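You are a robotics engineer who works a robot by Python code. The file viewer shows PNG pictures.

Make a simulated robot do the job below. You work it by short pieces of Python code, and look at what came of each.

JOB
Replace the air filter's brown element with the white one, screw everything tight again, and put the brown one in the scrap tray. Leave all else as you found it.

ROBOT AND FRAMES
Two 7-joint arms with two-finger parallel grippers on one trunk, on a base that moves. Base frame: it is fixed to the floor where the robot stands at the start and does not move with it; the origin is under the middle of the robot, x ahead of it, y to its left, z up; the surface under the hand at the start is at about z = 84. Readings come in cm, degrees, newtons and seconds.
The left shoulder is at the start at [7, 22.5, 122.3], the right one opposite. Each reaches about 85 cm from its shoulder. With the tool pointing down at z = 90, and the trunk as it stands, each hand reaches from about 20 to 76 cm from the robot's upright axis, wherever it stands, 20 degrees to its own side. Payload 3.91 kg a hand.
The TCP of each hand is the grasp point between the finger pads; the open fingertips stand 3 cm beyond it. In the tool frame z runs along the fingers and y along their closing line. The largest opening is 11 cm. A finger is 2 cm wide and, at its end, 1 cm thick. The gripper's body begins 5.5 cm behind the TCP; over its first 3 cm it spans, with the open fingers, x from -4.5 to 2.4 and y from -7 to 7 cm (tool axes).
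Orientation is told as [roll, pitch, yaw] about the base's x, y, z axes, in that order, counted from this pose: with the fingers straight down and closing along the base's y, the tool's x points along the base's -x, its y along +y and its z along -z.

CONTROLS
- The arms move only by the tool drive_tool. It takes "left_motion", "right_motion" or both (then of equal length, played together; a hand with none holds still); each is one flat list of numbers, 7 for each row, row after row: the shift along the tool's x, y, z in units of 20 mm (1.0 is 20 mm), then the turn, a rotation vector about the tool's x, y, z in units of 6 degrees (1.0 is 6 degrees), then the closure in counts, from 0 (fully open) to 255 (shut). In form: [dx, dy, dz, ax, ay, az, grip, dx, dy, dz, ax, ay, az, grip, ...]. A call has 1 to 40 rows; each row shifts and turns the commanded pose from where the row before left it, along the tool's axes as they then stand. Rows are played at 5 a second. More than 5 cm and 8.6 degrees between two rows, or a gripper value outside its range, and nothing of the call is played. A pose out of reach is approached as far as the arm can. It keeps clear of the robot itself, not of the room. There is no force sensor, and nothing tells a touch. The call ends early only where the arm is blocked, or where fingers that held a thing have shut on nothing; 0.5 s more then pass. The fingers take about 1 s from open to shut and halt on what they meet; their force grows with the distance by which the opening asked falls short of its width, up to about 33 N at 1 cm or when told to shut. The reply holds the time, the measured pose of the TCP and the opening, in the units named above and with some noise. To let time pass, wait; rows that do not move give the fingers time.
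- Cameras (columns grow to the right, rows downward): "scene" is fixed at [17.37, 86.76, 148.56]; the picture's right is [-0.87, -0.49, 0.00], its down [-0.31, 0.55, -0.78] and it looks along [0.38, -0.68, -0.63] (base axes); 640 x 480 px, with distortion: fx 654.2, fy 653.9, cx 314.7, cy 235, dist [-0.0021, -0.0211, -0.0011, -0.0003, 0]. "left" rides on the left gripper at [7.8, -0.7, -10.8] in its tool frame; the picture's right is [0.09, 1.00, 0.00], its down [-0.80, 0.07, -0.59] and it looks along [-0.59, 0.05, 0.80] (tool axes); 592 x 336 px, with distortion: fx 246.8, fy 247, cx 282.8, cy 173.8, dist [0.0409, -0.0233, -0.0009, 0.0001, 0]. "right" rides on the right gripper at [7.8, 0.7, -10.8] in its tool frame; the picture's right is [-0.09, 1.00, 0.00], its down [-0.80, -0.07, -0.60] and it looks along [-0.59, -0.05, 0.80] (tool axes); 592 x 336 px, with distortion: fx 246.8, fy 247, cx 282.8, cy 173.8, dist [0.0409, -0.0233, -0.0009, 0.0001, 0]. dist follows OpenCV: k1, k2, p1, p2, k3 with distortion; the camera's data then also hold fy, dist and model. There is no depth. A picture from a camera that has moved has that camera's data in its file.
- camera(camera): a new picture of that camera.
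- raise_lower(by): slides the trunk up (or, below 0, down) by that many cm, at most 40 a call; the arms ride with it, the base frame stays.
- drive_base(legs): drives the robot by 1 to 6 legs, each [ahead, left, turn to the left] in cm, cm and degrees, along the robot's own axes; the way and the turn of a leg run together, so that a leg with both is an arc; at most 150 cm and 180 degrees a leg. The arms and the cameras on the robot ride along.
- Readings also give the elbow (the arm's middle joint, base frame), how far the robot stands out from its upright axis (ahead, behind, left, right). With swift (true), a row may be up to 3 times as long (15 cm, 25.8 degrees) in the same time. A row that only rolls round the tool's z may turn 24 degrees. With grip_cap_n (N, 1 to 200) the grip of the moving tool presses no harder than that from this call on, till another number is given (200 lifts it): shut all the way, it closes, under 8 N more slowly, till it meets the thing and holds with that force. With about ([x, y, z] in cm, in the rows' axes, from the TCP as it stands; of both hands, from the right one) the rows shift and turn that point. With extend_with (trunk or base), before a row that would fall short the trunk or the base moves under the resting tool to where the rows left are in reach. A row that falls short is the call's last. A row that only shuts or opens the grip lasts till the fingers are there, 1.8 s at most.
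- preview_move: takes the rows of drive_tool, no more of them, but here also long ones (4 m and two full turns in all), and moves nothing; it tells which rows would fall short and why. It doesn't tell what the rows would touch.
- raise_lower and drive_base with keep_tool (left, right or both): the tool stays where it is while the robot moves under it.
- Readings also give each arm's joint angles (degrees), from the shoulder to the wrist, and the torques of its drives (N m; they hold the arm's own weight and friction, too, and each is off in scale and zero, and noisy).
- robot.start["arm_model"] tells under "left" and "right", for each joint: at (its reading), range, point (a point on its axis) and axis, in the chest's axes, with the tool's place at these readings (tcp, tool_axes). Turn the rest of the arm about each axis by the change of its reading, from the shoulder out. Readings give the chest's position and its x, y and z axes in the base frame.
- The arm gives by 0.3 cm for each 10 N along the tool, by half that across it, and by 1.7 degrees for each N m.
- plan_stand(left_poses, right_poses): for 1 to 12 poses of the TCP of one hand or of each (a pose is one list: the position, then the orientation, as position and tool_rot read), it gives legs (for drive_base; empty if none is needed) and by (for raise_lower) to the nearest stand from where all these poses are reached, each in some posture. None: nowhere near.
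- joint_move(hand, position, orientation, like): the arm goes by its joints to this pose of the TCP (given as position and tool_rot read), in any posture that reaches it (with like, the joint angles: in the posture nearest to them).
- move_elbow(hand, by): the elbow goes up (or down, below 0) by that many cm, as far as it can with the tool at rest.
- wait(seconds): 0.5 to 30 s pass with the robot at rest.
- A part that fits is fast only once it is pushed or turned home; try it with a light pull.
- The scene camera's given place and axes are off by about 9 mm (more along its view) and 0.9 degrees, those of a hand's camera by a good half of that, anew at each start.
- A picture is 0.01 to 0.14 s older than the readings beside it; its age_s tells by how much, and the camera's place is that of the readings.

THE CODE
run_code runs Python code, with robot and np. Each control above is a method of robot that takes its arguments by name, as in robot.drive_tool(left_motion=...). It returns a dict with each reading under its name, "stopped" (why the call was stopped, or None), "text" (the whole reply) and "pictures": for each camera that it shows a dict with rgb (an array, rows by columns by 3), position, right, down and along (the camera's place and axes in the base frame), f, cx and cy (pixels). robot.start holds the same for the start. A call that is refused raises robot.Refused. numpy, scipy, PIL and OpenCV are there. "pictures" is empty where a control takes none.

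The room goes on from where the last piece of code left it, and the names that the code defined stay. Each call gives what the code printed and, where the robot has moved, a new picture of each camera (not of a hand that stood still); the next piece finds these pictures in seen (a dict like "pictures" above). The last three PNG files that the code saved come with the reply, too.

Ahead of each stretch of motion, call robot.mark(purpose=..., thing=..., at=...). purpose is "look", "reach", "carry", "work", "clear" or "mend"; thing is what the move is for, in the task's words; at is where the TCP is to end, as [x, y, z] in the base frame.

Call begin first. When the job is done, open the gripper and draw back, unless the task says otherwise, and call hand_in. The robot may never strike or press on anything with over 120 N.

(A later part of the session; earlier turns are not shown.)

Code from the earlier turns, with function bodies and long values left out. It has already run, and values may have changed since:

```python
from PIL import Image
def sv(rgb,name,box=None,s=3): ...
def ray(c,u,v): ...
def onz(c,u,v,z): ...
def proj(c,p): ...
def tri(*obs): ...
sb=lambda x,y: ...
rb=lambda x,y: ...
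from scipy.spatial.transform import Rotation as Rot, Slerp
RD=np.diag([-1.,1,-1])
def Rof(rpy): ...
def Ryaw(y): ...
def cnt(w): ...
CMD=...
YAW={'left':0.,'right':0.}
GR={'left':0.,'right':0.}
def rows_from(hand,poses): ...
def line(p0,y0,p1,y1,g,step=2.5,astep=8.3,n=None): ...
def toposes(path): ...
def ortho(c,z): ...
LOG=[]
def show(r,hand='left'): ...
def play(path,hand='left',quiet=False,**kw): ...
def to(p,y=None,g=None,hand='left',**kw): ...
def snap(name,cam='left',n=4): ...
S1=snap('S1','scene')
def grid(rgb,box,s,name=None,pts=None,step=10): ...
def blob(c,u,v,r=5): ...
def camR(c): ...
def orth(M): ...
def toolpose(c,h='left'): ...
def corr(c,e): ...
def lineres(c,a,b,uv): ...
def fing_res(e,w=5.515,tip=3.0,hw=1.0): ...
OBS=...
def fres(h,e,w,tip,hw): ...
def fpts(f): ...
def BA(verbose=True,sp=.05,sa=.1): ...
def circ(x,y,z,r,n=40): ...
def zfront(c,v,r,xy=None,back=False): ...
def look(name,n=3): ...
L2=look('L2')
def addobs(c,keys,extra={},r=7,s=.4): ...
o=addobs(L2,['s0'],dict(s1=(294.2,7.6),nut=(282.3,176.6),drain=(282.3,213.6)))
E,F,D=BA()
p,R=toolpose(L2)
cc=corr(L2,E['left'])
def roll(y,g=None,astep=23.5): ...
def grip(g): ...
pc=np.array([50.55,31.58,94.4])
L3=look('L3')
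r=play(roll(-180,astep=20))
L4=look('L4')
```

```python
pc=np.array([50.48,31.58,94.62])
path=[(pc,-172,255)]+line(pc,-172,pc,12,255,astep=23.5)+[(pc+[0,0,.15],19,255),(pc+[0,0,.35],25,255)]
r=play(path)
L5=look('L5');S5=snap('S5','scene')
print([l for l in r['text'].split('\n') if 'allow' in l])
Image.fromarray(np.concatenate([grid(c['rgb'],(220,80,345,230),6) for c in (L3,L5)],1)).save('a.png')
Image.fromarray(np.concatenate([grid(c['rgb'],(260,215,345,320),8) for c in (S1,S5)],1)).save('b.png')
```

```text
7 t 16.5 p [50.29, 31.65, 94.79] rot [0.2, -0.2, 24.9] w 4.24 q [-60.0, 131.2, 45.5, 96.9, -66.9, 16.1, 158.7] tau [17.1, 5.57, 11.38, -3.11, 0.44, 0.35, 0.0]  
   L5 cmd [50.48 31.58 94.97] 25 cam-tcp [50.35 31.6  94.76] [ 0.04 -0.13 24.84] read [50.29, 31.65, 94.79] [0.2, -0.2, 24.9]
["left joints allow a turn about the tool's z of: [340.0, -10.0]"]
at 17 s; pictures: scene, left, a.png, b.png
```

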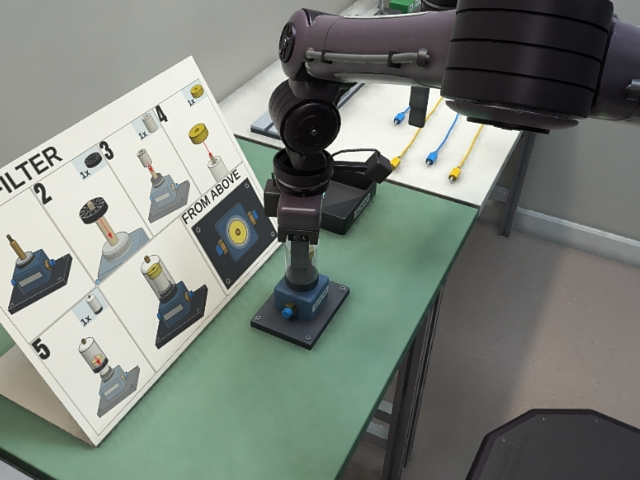

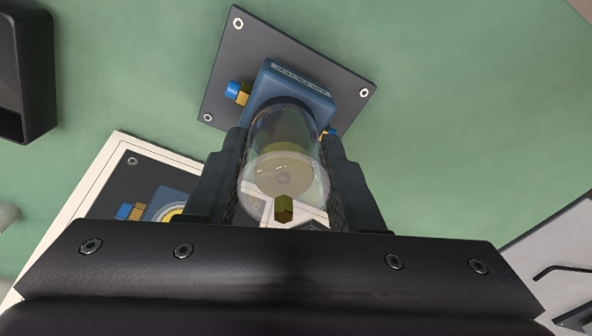

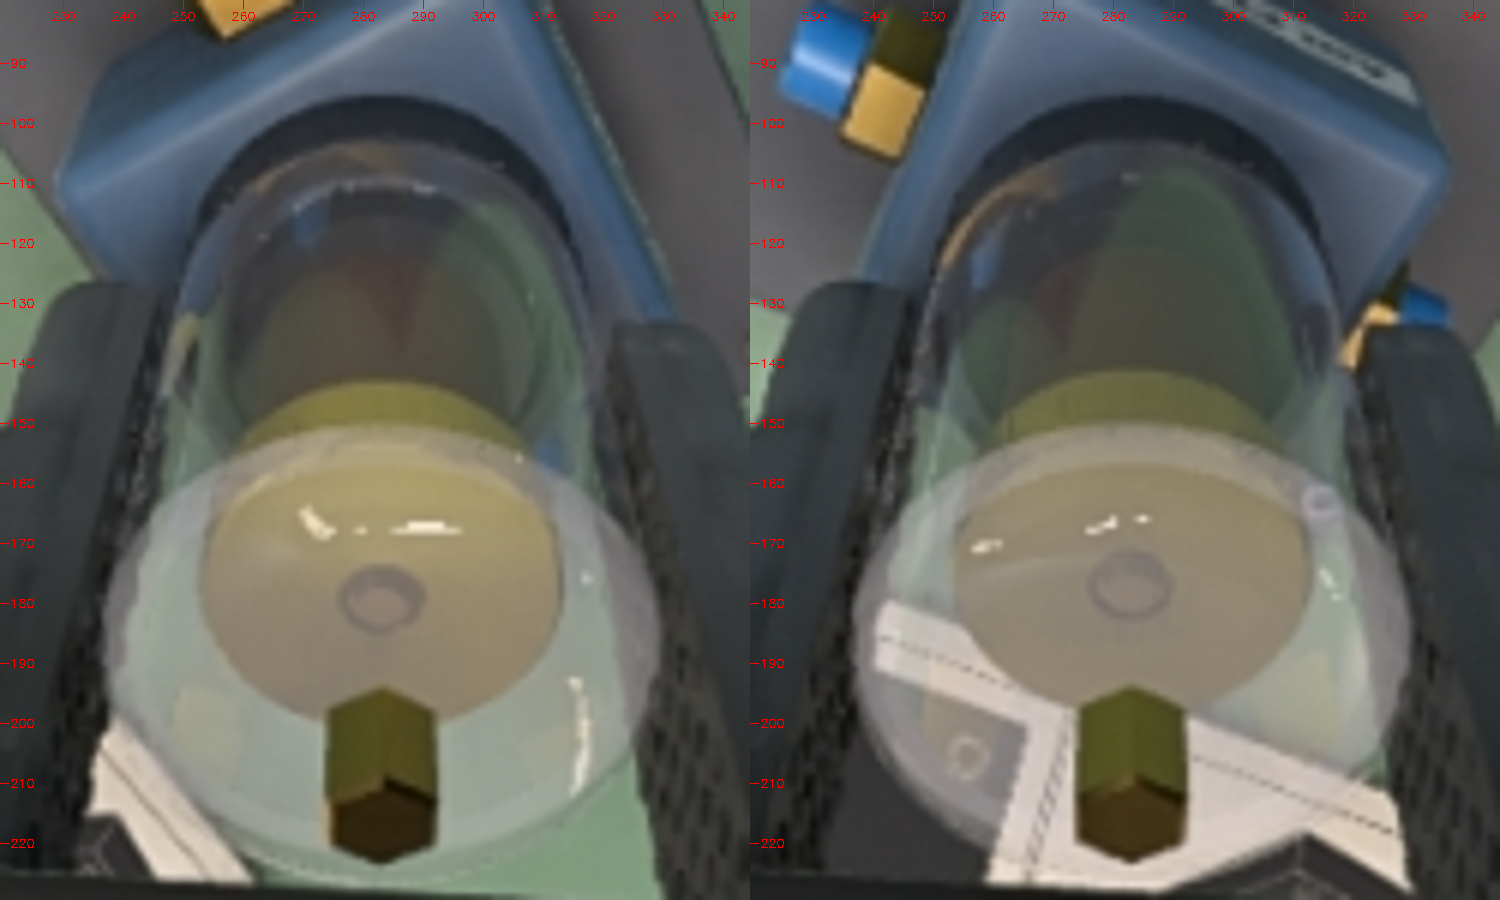

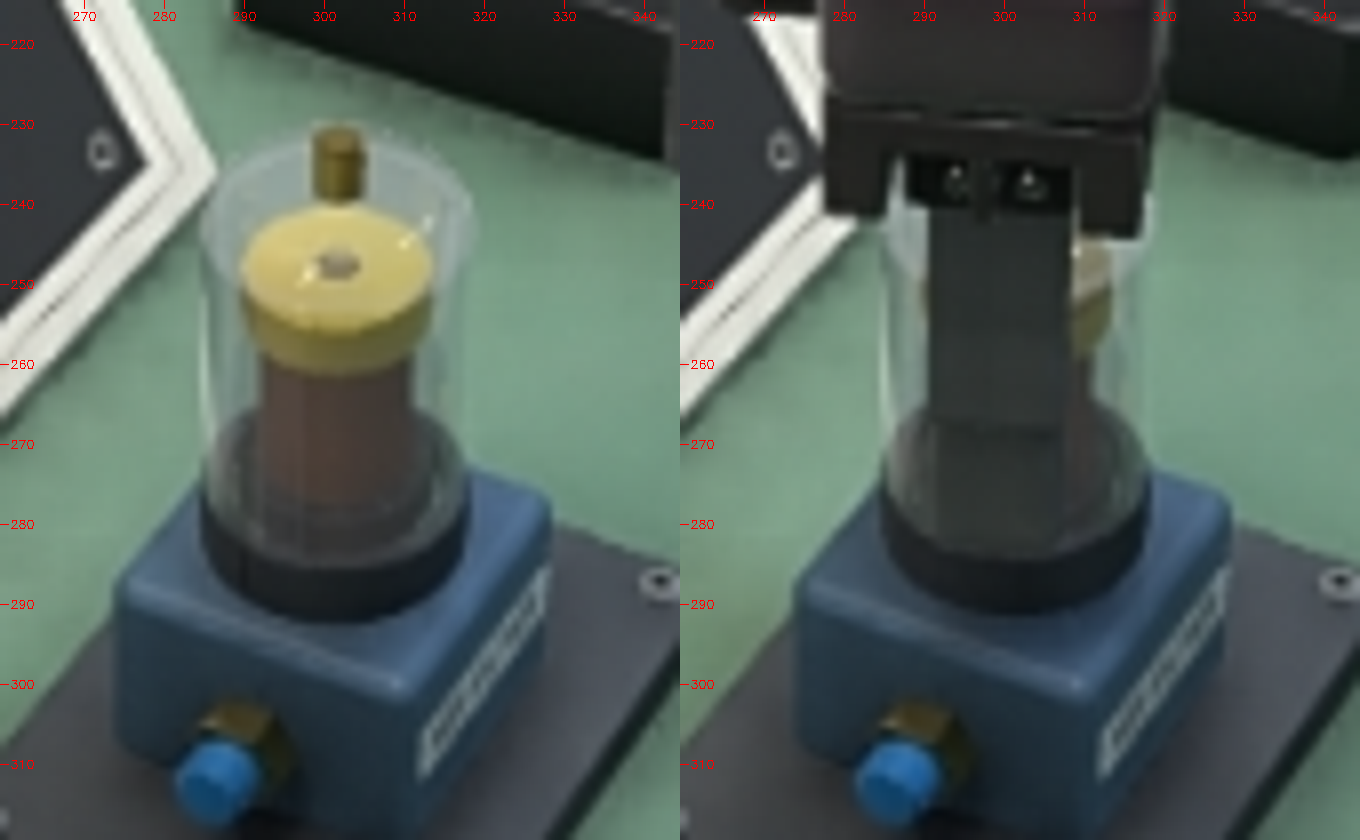

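```python
addobs(L4,[],dict(s2=blob(L4,211,53,7),s0=blob(L4,357.5,57,7),nut=(282.6,178.3)))
addobs(L5,['s0','s1','s3'],dict(nut=(282.8,176.8)))
addobs(L3,['s0'],dict(nut=(283,179.2),drain=(283,216.3)))
E,F,D=BA()
cc=corr(L5,E['left']);print(onz(cc,10,213,84.3),onz(cc,10,213,86))
grid(L5['rgb'],(0,130,130,300),7,'a.png')
```

```text
s0 [207.6 116.2] [207.2 117.2]
s1 [238.4  21.8] [237.6  23.1]
s3 [364.2  91.6] [363.8  92.3]
s0 [203.7  67.5] [204.5  68.2]
chi2 27.3 dof 79
left [ 0.07 -0.1   0.71  0.18 -0.37  0.24] +- [0.04 0.11 0.16 0.14 0.12 0.13]
right [-0.2   0.26 -0.07  0.09  0.19  0.43] +- [0.06 0.12 0.17 0.21 0.2  0.14]
scene [-0.32 -0.2   1.09  0.08  0.17 -1.23] +- [0.4  0.42 0.52 0.3  0.29 0.25]
filter [50.28 31.56 85.43  3.16  3.71  5.22 95.02 97.53] +- [0.03 0.03 0.2  0.18 0.02 0.03 0.18 0.18]
finger [5.66 2.99 0.97] +- [0.04 0.17 0.02]
[77.59334823 10.61349546 84.3       ] [74.80728586 12.03933717 86.        ]
at 17 s; pictures: a.png
```

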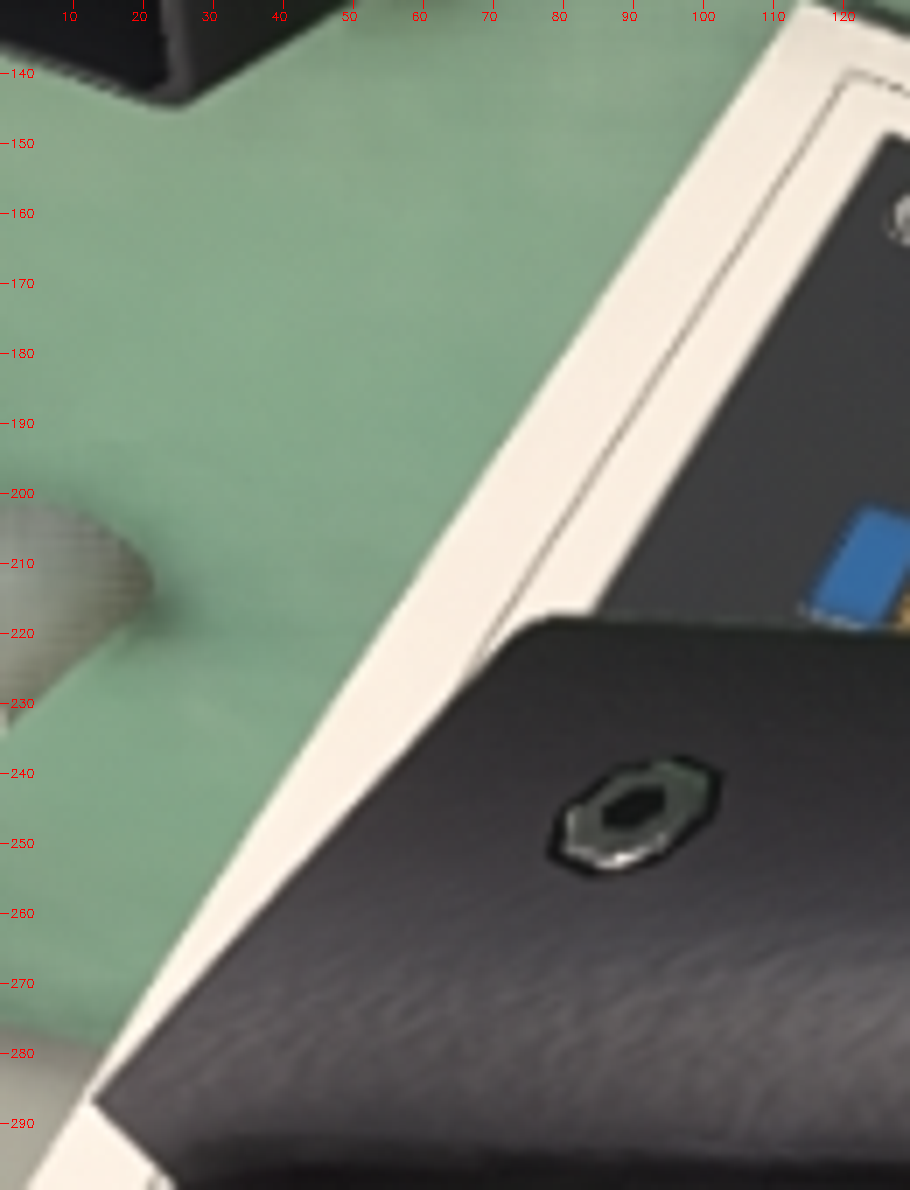

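```python
pc=np.array([50.47,31.56,94.62])
r=play([(pc,25,cnt(5.8)),(pc,25,cnt(5.8))])
r=play(roll(-297))
r=play(grip(255))
L6=look('L6')
pu=pc+[0,0,.3]
r=play([(pu,-289,255)]+line(pu,-289,pu,-125,255,astep=23.5))
L7=look('L7')
Image.fromarray(np.concatenate([grid(c['rgb'],(220,80,345,230),6) for c in (L6,L7)],1)).save('a.png')
```

```text
8 t 17.6 p [50.12, 31.57, 94.72] rot [0.0, -0.1, 25.0] w 5.83 q [-60.2, 131.3, 45.6, 96.6, -66.9, 16.3, 158.7] tau [14.24, 3.74, 8.1, -2.82, 0.03, -0.01, -0.05]  
9 t 20.8 p [50.26, 31.45, 94.69] rot [0.1, 0.0, 62.9] w 5.83 q [-48.5, 142.2, 23.9, 99.7, -48.3, 25.2, -154.5] tau [14.52, 5.57, 6.19, -4.26, 0.15, 0.08, -0.05]  
10 t 22.1 p [50.29, 31.44, 94.68] rot [-0.1, -0.1, 62.8] w 4.22 q [-48.5, 142.2, 23.9, 99.8, -48.2, 25.0, -154.6] tau [15.01, 4.93, 5.94, -4.95, -0.05, -0.37, -0.03]  
   L6 cmd [50.47 31.56 94.62] -297.0 cam-tcp [50.3  31.53 94.71] [-0.05 -0.14 62.77] read [50.29, 31.44, 94.68] [-0.1, -0.1, 62.8]
11 t 24.1 p [50.31, 31.82, 94.88] rot [0.0, -0.1, -124.8] w 4.22 q [-58.5, 131.9, 43.2, 97.1, -65.3, 17.3, 9.5] tau [16.16, 4.89, 10.34, -1.81, -0.21, 1.16, -0.01]  
   L7 cmd [50.47 31.56 94.92] -125.0 cam-tcp [50.38 31.69 94.79] [   0.07   -0.03 -124.8 ] read [50.31, 31.82, 94.88] [0.0, -0.1, -124.8]
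at 24 s; pictures: scene, left, a.png
```

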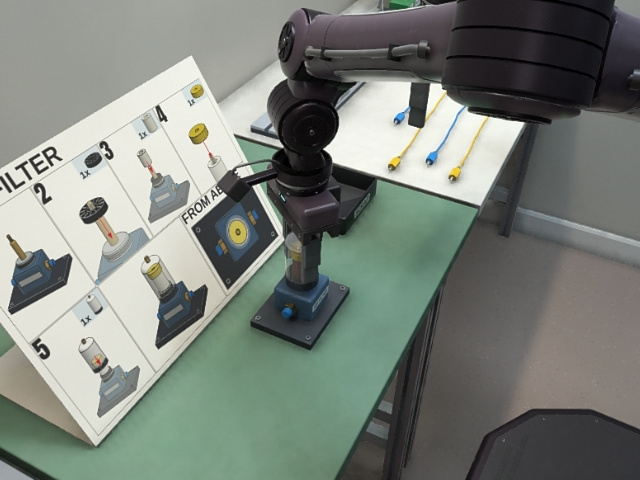

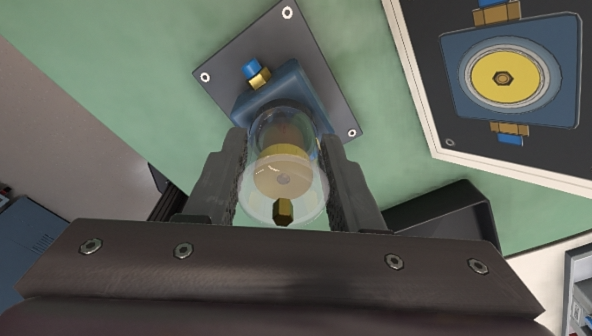

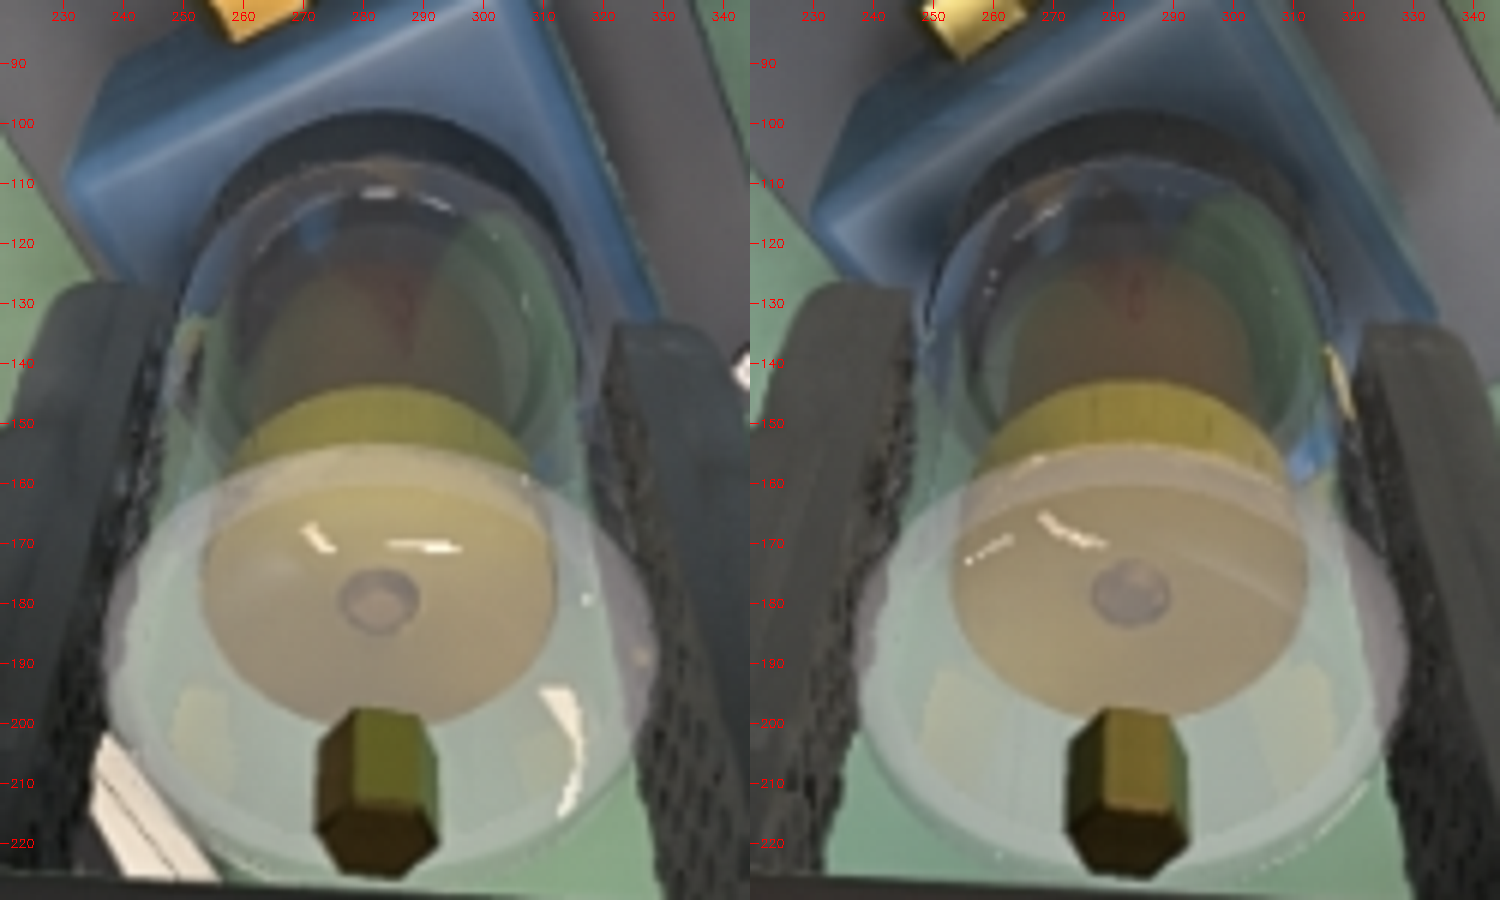

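```python
pu=np.array([50.45,31.56,95.0])
r=play([(pu,-117,255)]+line(pu,-117,pu,19,255,astep=23.5)+[(pu+[0,0,.15],27,255)])
L8=look('L8');S8=snap('S8','scene')
Image.fromarray(np.concatenate([grid(c['rgb'],(220,80,345,230),6) for c in (L7,L8)],1)).save('a.png')
Image.fromarray(np.concatenate([grid(c['rgb'],(260,215,345,320),8) for c in (S5,S8)],1)).save('b.png')
```

```text
12 t 26.1 p [50.14, 31.54, 94.84] rot [0.0, -0.1, 27.0] w 4.22 q [-59.4, 131.1, 44.9, 97.3, -66.6, 16.4, 161.0] tau [19.42, 4.53, 12.22, -4.02, 0.76, -0.2, 0.02]  
   L8 cmd [50.45 31.56 95.15] 27 cam-tcp [50.25 31.58 94.92] [-0.03 -0.13 26.89] read [50.14, 31.54, 94.84] [0.0, -0.1, 27.0]
at 26 s; pictures: scene, left, a.png, b.png
```

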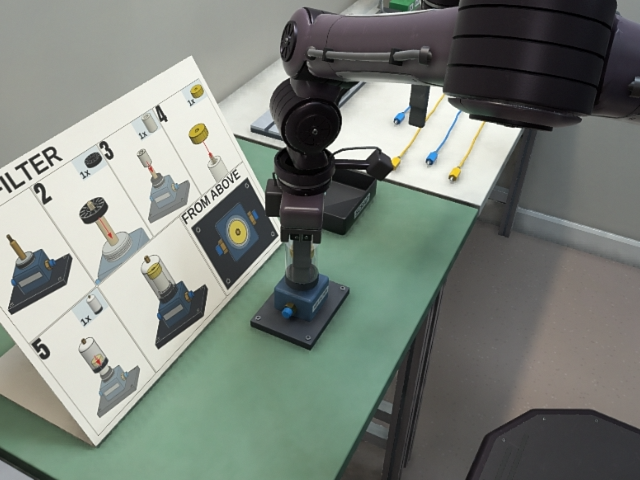

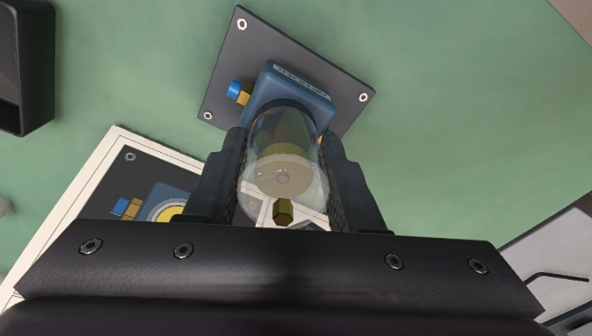

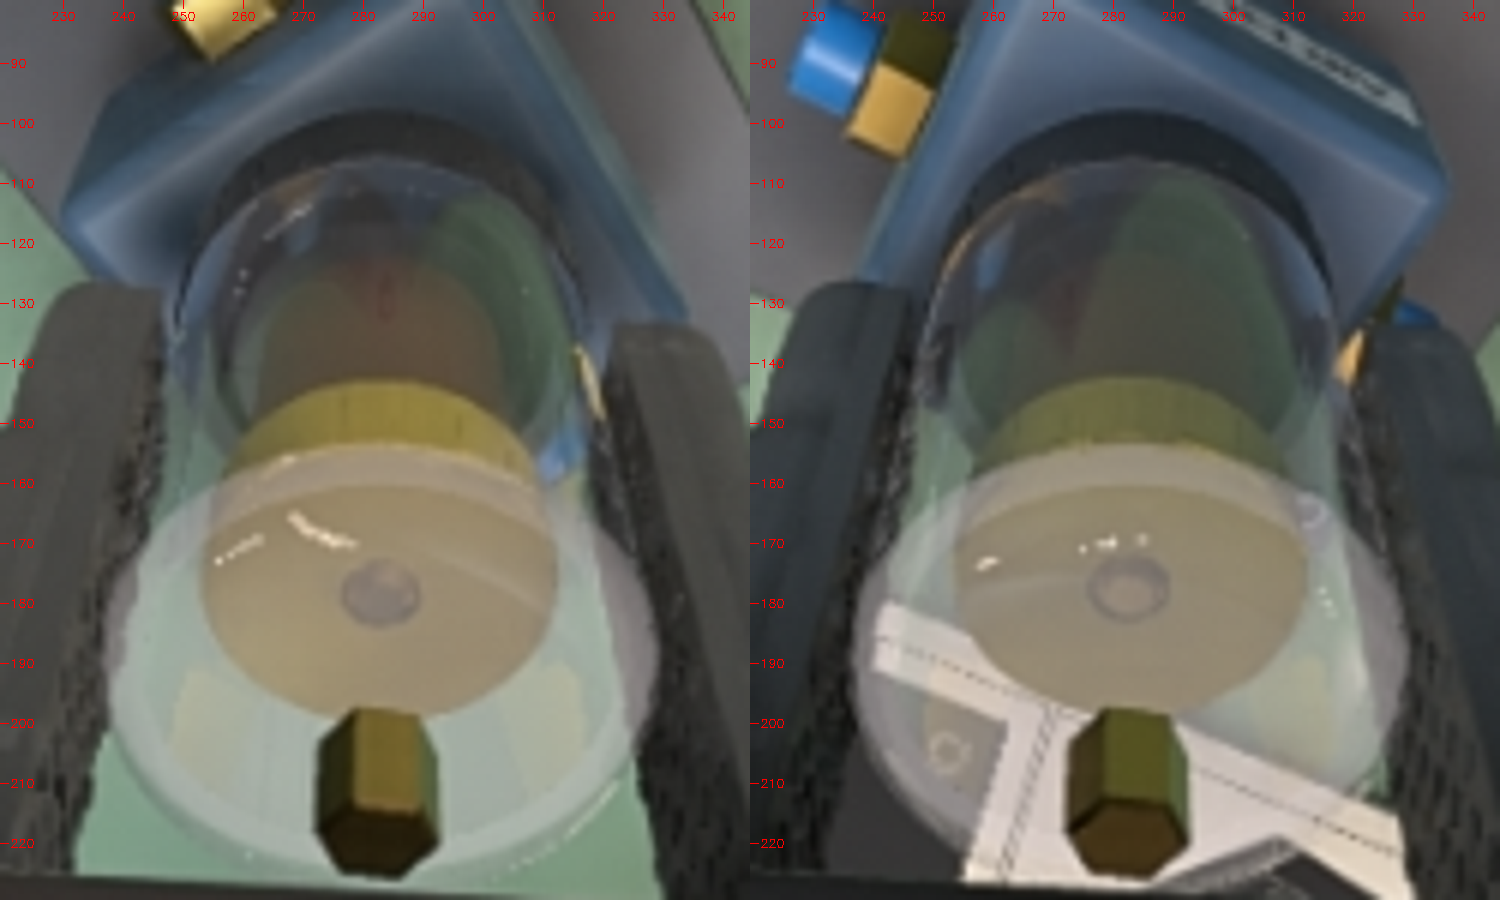

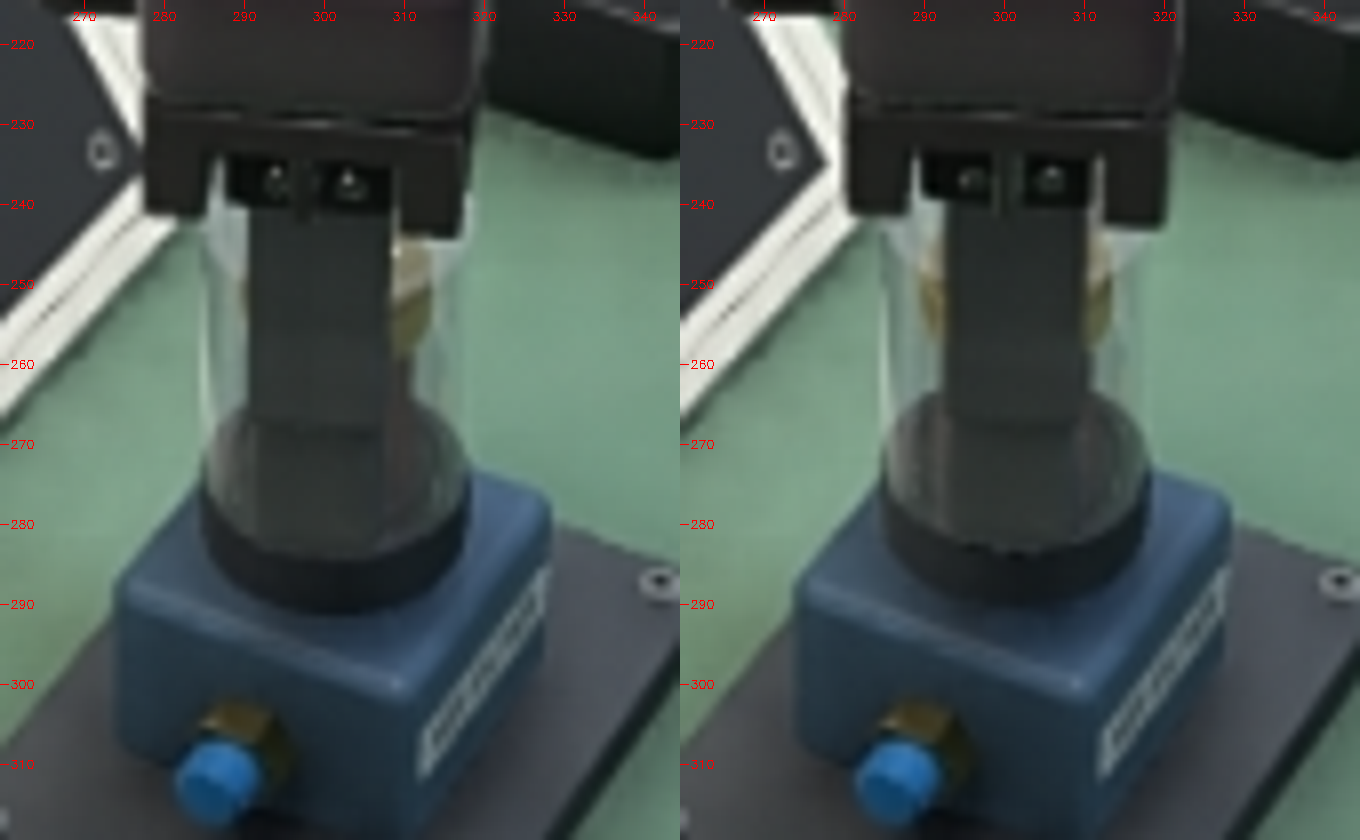

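```python
pc=np.array([50.47,31.58,94.75])
r=play([(pc,27,cnt(5.8)),(pc,27,cnt(5.8))]+line(pc,27,pc,-297,cnt(5.8),astep=23.5)+[(pc,-297,255)])
L9=look('L9')
pu=pc+[0,0,.33]
r=play([(pu,-289,255)]+line(pu,-289,pu,-195,255,astep=23.6))
L10=look('L10')
Image.fromarray(np.concatenate([grid(c['rgb'],(220,80,345,230),6) for c in (L9,L10)],1)).save('a.png')
```

```text
13 t 30.9 p [50.21, 31.65, 94.78] rot [0.0, 0.1, 63.2] w 4.21 q [-48.6, 141.2, 25.2, 99.7, -49.8, 24.9, -154.9] tau [13.91, 4.46, 6.26, -3.48, -0.13, 0.35, -0.01]  
   L9 cmd [50.47 31.58 94.75] -297 cam-tcp [50.27 31.46 94.82] [-0.12  0.1  63.32] read [50.21, 31.65, 94.78] [0.0, 0.1, 63.2]
14 t 32.5 p [50.43, 31.63, 94.9] rot [0.1, 0.2, 165.3] w 4.21 q [-57.4, 132.3, 41.8, 97.6, -64.2, 17.6, -59.6] tau [16.78, 3.94, 9.54, -2.41, -1.14, 0.72, -0.05]  
   L10 cmd [50.47 31.58 95.08] -195.0 cam-tcp [50.49 31.59 94.89] [ -0.04   0.22 165.46] read [50.43, 31.63, 94.9] [0.1, 0.2, 165.3]
at 32 s; pictures: scene, left, a.png
```

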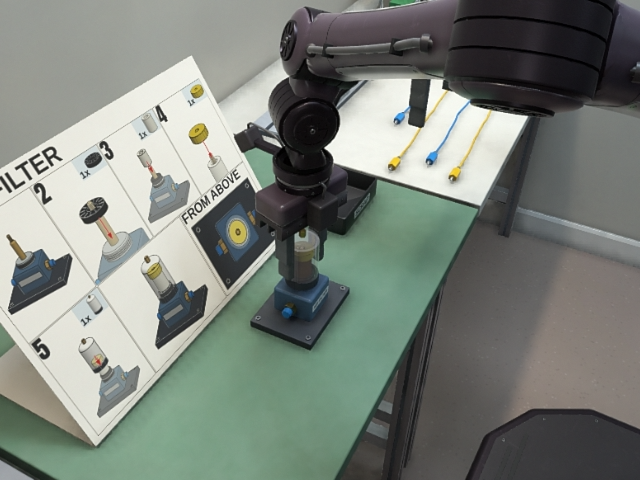

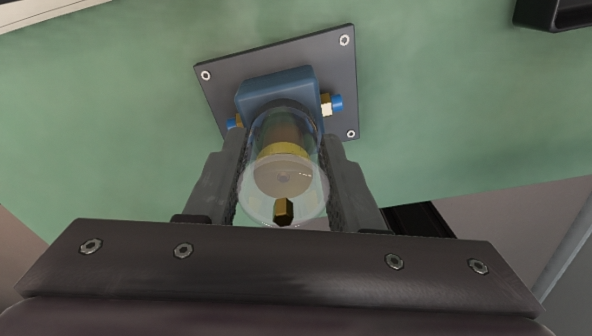

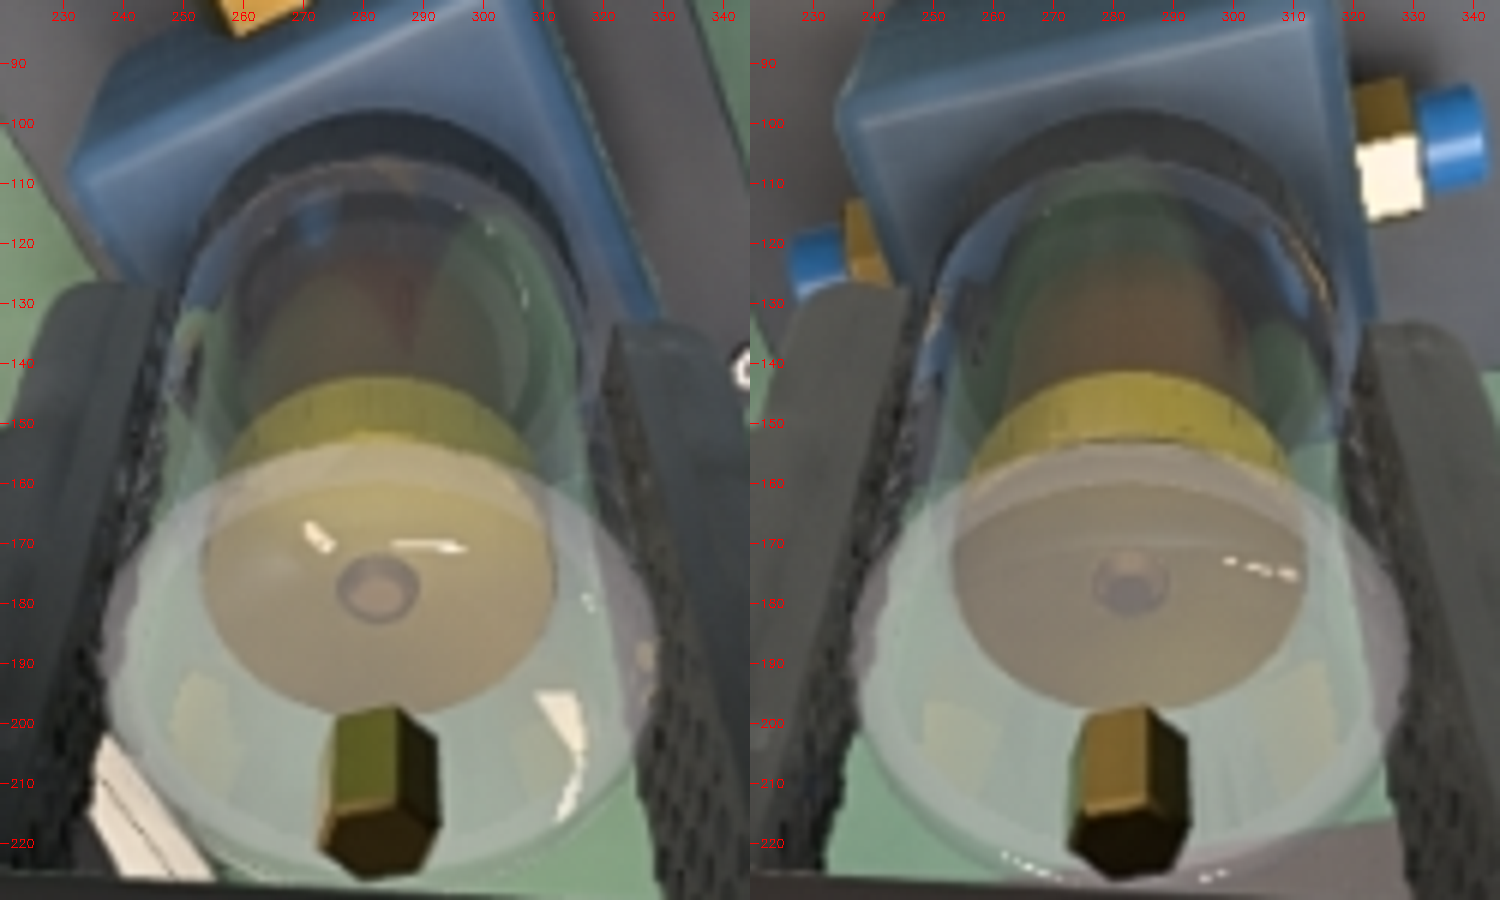

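```python
pu=np.array([50.45,31.57,95.15])
r=play([(pu,-187,255)]+line(pu,-187,pu,-93,255,astep=23.6))
L11=look('L11')
if toolpose(L11)[0][2]<95.1:
    pu=pu+[0,0,.1]
    r=play([(pu,-85,255)]+line(pu,-85,pu,27,255,astep=23.6))
    L12=look('L12')
```

```text
15 t 34.0 p [50.18, 31.71, 94.98] rot [-0.1, 0.3, -92.5] w 4.21 q [-57.2, 132.6, 41.4, 97.5, -64.4, 17.9, 42.5] tau [16.23, 5.86, 10.5, -1.89, 0.04, 0.64, 0.02]  
   L11 cmd [50.45 31.57 95.15] -93.0 cam-tcp [50.29 31.59 94.93] [ -0.02   0.06 -92.37] read [50.18, 31.71, 94.98] [-0.1, 0.3, -92.5]
16 t 35.6 p [50.14, 31.58, 95.01] rot [0.0, 0.1, 27.3] w 4.21 q [-58.6, 131.7, 43.7, 97.3, -65.9, 17.3, 161.6] tau [19.22, 5.06, 12.18, -4.89, 0.45, -0.29, 0.06]  
   L12 cmd [50.45 31.57 95.25] 27.0 cam-tcp [50.25 31.6  95.1 ] [-0.01  0.16 27.34] read [50.14, 31.58, 95.01] [0.0, 0.1, 27.3]
at 36 s; pictures: scene, left
```

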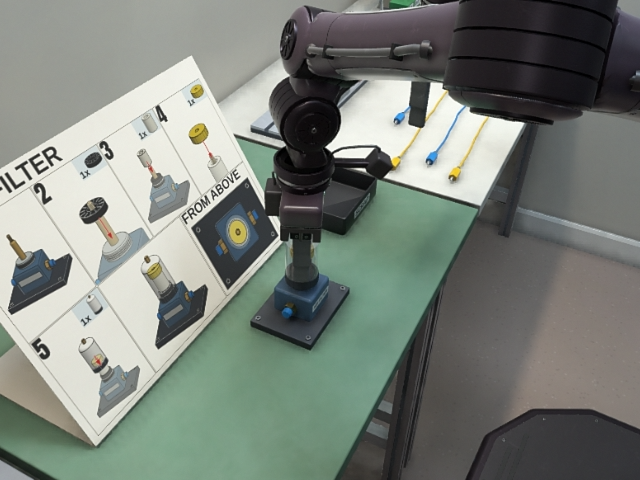

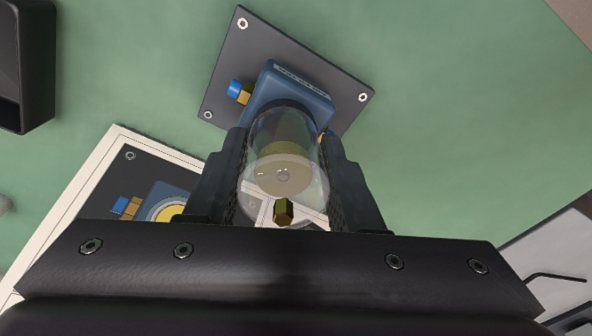

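```python
S12=snap('S12','scene')
gm=lambda a,g=.6:(255*(np.asarray(a)/255.)**g).astype(np.uint8)
Image.fromarray(np.concatenate([grid(gm(c['rgb']),(278,260,324,305),9) for c in (S1,S5,S8,S12)],1)).save('b.png')
def edge_v(c,u0,u1,v0,v1,ch=2):
    a=np.asarray(c['rgb'],float)[v0:v1,u0:u1,ch].mean(1);d=np.clip(np.diff(a),0,None);i=np.argmax(d);lo,hi=max(i-1,0),i+2
    return v0+.5+(d[lo:hi]*np.arange(len(d))[lo:hi]).sum()/d[lo:hi].sum()
print([round(edge_v(c,299,305,284,296),2) for c in (S1,S5,S8,S12)])
Sc=corr(S1,E['scene']);print(proj(Sc,[50.28,31.56,89])-proj(Sc,[50.28,31.56,90]))
```

```text
[np.float64(292.6), np.float64(291.59), np.float64(290.64), np.float64(290.57)]
[-0.04312989  5.59319974]
at 36 s; pictures: b.png
```

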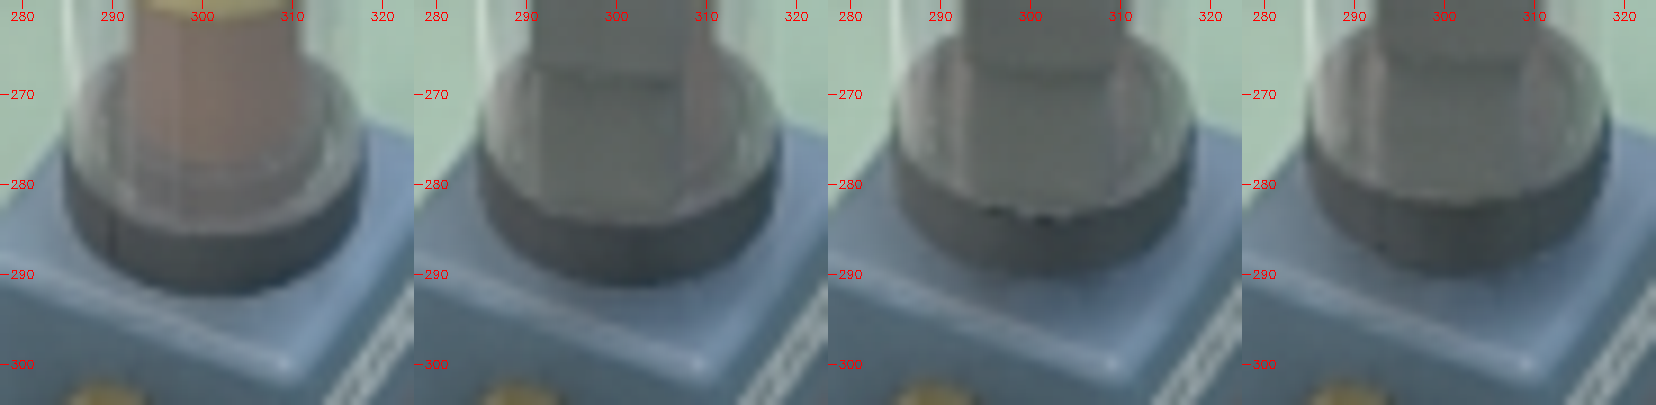

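```python
pc=np.array([50.47,31.58,94.9])
r=play([(pc,27,cnt(5.8)),(pc,27,cnt(5.8))]+line(pc,27,pc,-297,cnt(5.8),astep=23.5)+[(pc,-297,255)])
L13=look('L13')
pu=pc+[0,0,.35]
r=play([(pu,-289,255)]+line(pu,-289,pu,-148,255,astep=23.6))
L14=look('L14')
def zest(c): return .7*toolpose(c)[0][2]+.3*LOG[c['log']]['left_position'][2]
if zest(L14)<pu[2]-.06:
    pu=pu+[0,0,.1]
    r=play([(pu,-140,255)]+line(pu,-140,pu,27,255,astep=23.9))
    L15=look('L15')
S15=snap('S15','scene')
Image.fromarray(np.concatenate([grid(gm(c['rgb']),(278,260,324,305),9) for c in (S1,S8,S12,S15)],1)).save('b.png')
```

```text
17 t 40.4 p [50.19, 31.54, 95.02] rot [0.0, -0.2, 62.9] w 4.19 q [-47.9, 142.2, 24.0, 100.1, -48.7, 25.2, -154.4] tau [14.29, 4.88, 6.21, -3.53, 0.0, 0.33, -0.03]  
   L13 cmd [50.47 31.58 94.9 ] -297 cam-tcp [50.31 31.53 94.99] [-0.06 -0.33 62.99] read [50.19, 31.54, 95.02] [0.0, -0.2, 62.9]
18 t 42.3 p [50.37, 31.53, 95.4] rot [-0.2, 0.1, -147.5] w 4.19 q [-56.7, 133.0, 41.1, 97.3, -64.2, 18.5, -12.6] tau [14.6, 5.15, 8.36, -3.31, 0.16, 0.04, -0.08]  
   L14 cmd [50.47 31.58 95.25] -148.0 cam-tcp [50.41 31.56 95.4 ] [  -0.17    0.09 -147.54] read [50.37, 31.53, 95.4] [-0.2, 0.1, -147.5]
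at 42 s; pictures: scene, left, b.png
```

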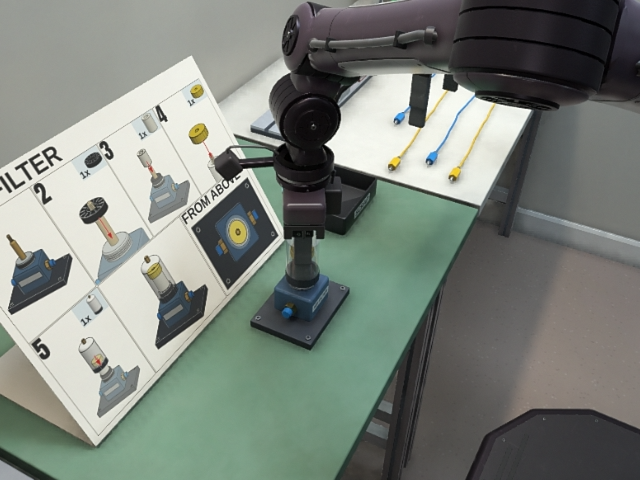

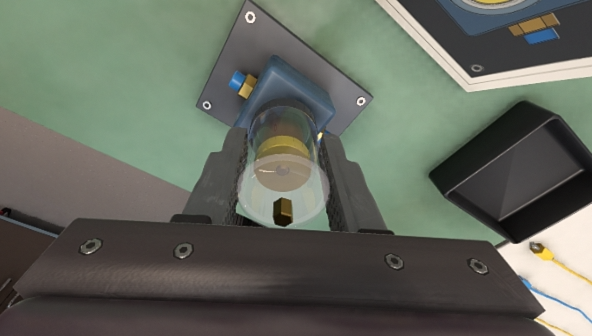

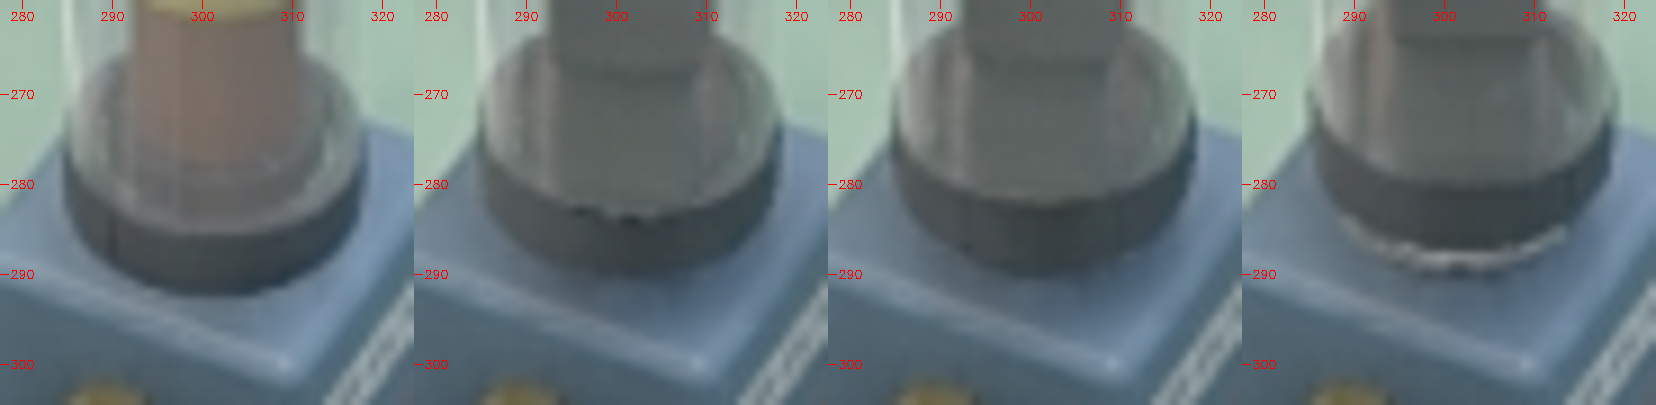

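```python
addobs(L7,['s3','s2','s0'],dict(nut=(282.8,178.3)));addobs(L14,['s3','s2','s0']);addobs(L10,['s2','s0','s1']);addobs(L12,['s0','s1','s3'])
E,F,D=BA()
C=lambda c:corr(c,E['left'])
print('poster corner',tri((C(L2),73.5,3),(C(L5),113.5,129.5),(C(L14),470,91.5),(C(L7),432,157)))
Sc=corr(S1,E['scene']+D[2]);pt_=onz(Sc,310,343.8,F[2]-.1);print(pt_,[ (z,proj(Sc,[pt_[0],pt_[1],z]).round(1)) for z in (84,84.2,84.4,84.6)])
def flow(wps,y1,g=None,hand='left',rad=2.5,vmax=3.2,v0=1.0,v1=.6,acc=.9,yspan=(0,1),gspan=(0,1),astep=8.2,start=None):
    p0,y0,g0=start if start else (CMD[hand][0],YAW[hand],GR[hand]); g=g0 if g is None else g
    W=[np.array(p0,float)]+[np.array(w,float) for w in wps];pts=[W[0]]
    for a,b,c in zip(W,W[1:],W[2:]):
        la,lc=np.linalg.norm(a-b),np.linalg.norm(c-b);r_=min(rad,la/2,lc/2)
        A=b+(a-b)/la*r_;Cc=b+(c-b)/lc*r_
        pts+=[(1-t)**2*A+2*t*(1-t)*b+t*t*Cc for t in np.linspace(0,1,12)]
    pts=np.array(pts+[W[-1]]);s=np.r_[0,np.cumsum(np.linalg.norm(np.diff(pts,axis=0),axis=1))];L=s[-1]
    ss=np.linspace(0,L,1000);fr=lambda x,sp:np.clip((x/L-sp[0])/(sp[1]-sp[0]),0,1)
    v=np.minimum(vmax,np.minimum(np.sqrt(v0**2+2*acc*ss),np.sqrt(v1**2+2*acc*(L-ss))))
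    dt=np.maximum(np.diff(ss)/v[1:],np.abs(np.diff(fr(ss,yspan))*(y1-y0))/astep);t=np.r_[0,np.cumsum(dt)];n=int(np.ceil(t[-1]))
    out=[]
    for x in np.interp(np.linspace(0,t[-1],n+1)[1:],t,ss):
        out.append((np.array([np.interp(x,s,pts[:,k]) for k in range(3)]),y0+(y1-y0)*fr(x,yspan),g0+(g-g0)*fr(x,gspan)))
    return out
BX=np.array([47.5,46.0])
robot.mark(purpose='carry',thing='clear bowl: stand it on the table',at=[47.3,46,89.6])
r=play(flow([(50.42,31.58,103.5),(*BX,103),(*BX,90.3)],-225,yspan=(.15,.9),rad=2.5))
L16=look('L16');S16=snap('S16','scene')
grid(S16['rgb'],(235,215,365,420),6,'a.png')
```

```text
s3 [204.2  78. ] [204.7  76.8]
s2 [286.4  13.5] [287.   12.2]
s0 [351.2 133.4] [351.8 132.9]
s3 [206.3 106.3] [206.3 104.9]
s2 [249.7  19.2] [249.8  16.7]
s0 [359.7 102.6] [360.7 100.9]
s2 [206.4  77. ] [204.9  75.1]
s0 [344.5  42. ] [344.1  39.7]
s1 [351.2 135. ] [350.6 133.8]
s0 [207.1 113.3] [207.5 114.4]
s1 [241.8  22. ] [242.   23.1]
s3 [361.8  95.8] [362.4  96.9]
chi2 37.5 dof 105
left [ 0.06 -0.09  0.76  0.18 -0.37  0.18] +- [0.03 0.11 0.16 0.14 0.11 0.13]
right [-0.22  0.26 -0.01  0.07  0.24  0.43] +- [0.06 0.12 0.17 0.21 0.2  0.14]
scene [-0.33 -0.15  1.12  0.1   0.15 -1.25] +- [0.4  0.42 0.51 0.3  0.29 0.24]
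filter [50.32 31.6  85.41  3.2   3.71  5.22 94.99 97.49] +- [0.02 0.02 0.19 0.17 0.02 0.02 0.18 0.18]
finger [5.63 2.97 0.97] +- [0.04 0.17 0.01]
poster corner (array([60.12, 19.67, 84.52]), [0.1, 0.02, 0.16, 0.08])
[45.53436906 37.36609059 85.31240627] [(84, array([309.9, 350.7])), (84.2, array([309.9, 349.7])), (84.4, array([309.9, 348.6])), (84.6, array([309.9, 347.6]))]
19 t 45.7 p [47.25, 46.06, 90.47] rot [0.0, -0.2, 135.3] w 4.19 q [-48.6, 126.7, 14.9, 90.8, -49.9, 22.4, -105.0] tau [13.3, 8.82, 6.64, -3.78, 0.06, 0.03, -0.03]  
   L16 cmd [47.5 46.  90.3] -225.0 cam-tcp [47.18 46.   90.57] [ -0.12  -0.19 135.23] read [47.25, 46.06, 90.47] [0.0, -0.2, 135.3]
at 46 s; pictures: scene, left, a.png
```

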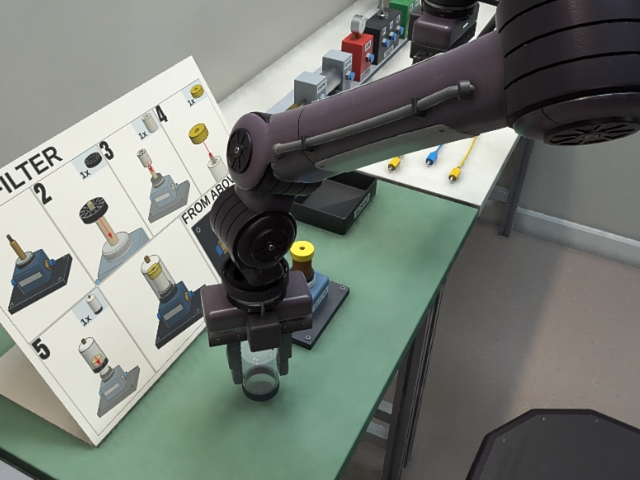

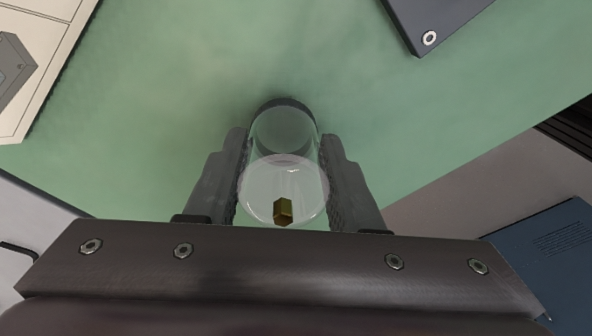

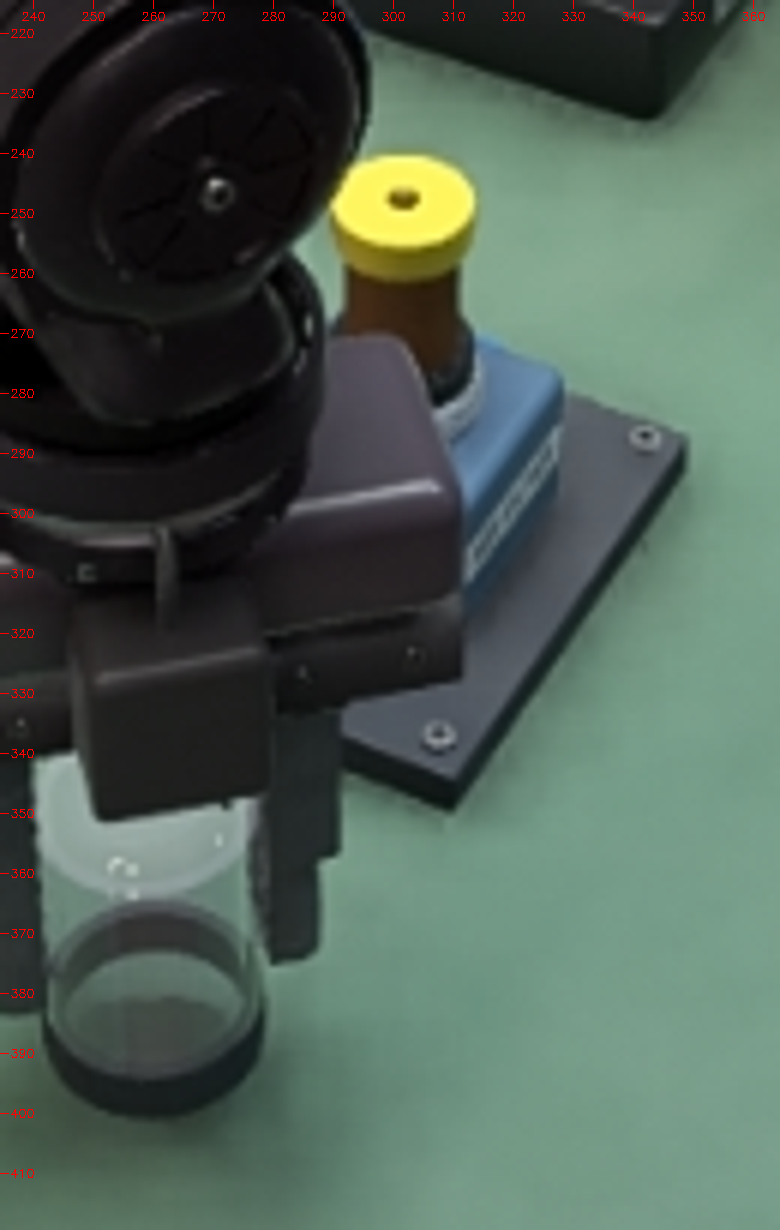

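```python
r=play(to((*BX,89.15),n=3))
L17=look('L17')
```

```text
20 t 46.8 p [47.27, 45.94, 89.27] rot [0.0, -0.2, 135.3] w 4.19 q [-50.9, 126.9, 15.3, 90.2, -48.3, 21.8, -104.4] tau [13.26, 8.41, 6.86, -4.03, 0.17, 0.1, 0.01]  
   L17 cmd [47.5  46.   89.15] -225.0 cam-tcp [47.33 45.96 89.32] [ -0.19  -0.13 135.27] read [47.27, 45.94, 89.27] [0.0, -0.2, 135.3]
at 47 s; pictures: scene, left
```

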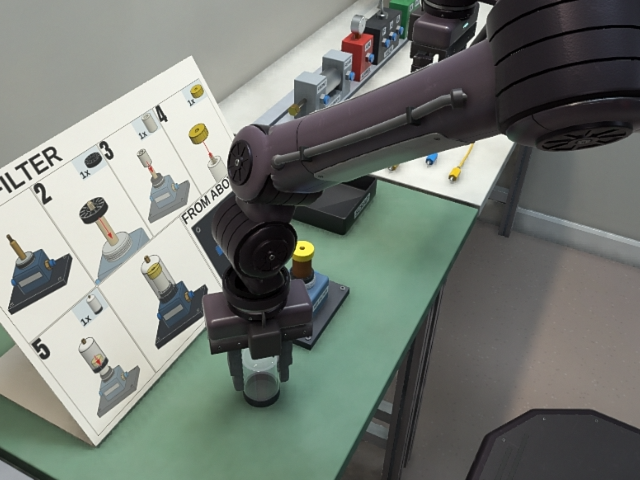

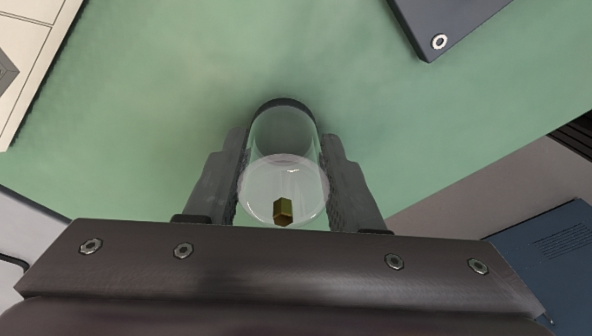

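```python
r=play(to((*BX,88.9),n=1))
L18=look('L18')
```

```text
21 t 47.3 p [47.32, 45.92, 89.25] rot [0.1, -0.2, 135.3] w 4.19 q [-51.3, 127.1, 15.4, 89.8, -48.1, 22.1, -104.4] tau [11.19, 8.06, 6.44, -3.28, 0.44, 0.07, -0.04]  
   L18 cmd [47.5 46.  88.9] -225.0 cam-tcp [47.39 45.84 89.29] [ -0.09  -0.2  135.2 ] read [47.32, 45.92, 89.25] [0.1, -0.2, 135.3]
at 47 s; pictures: scene
```

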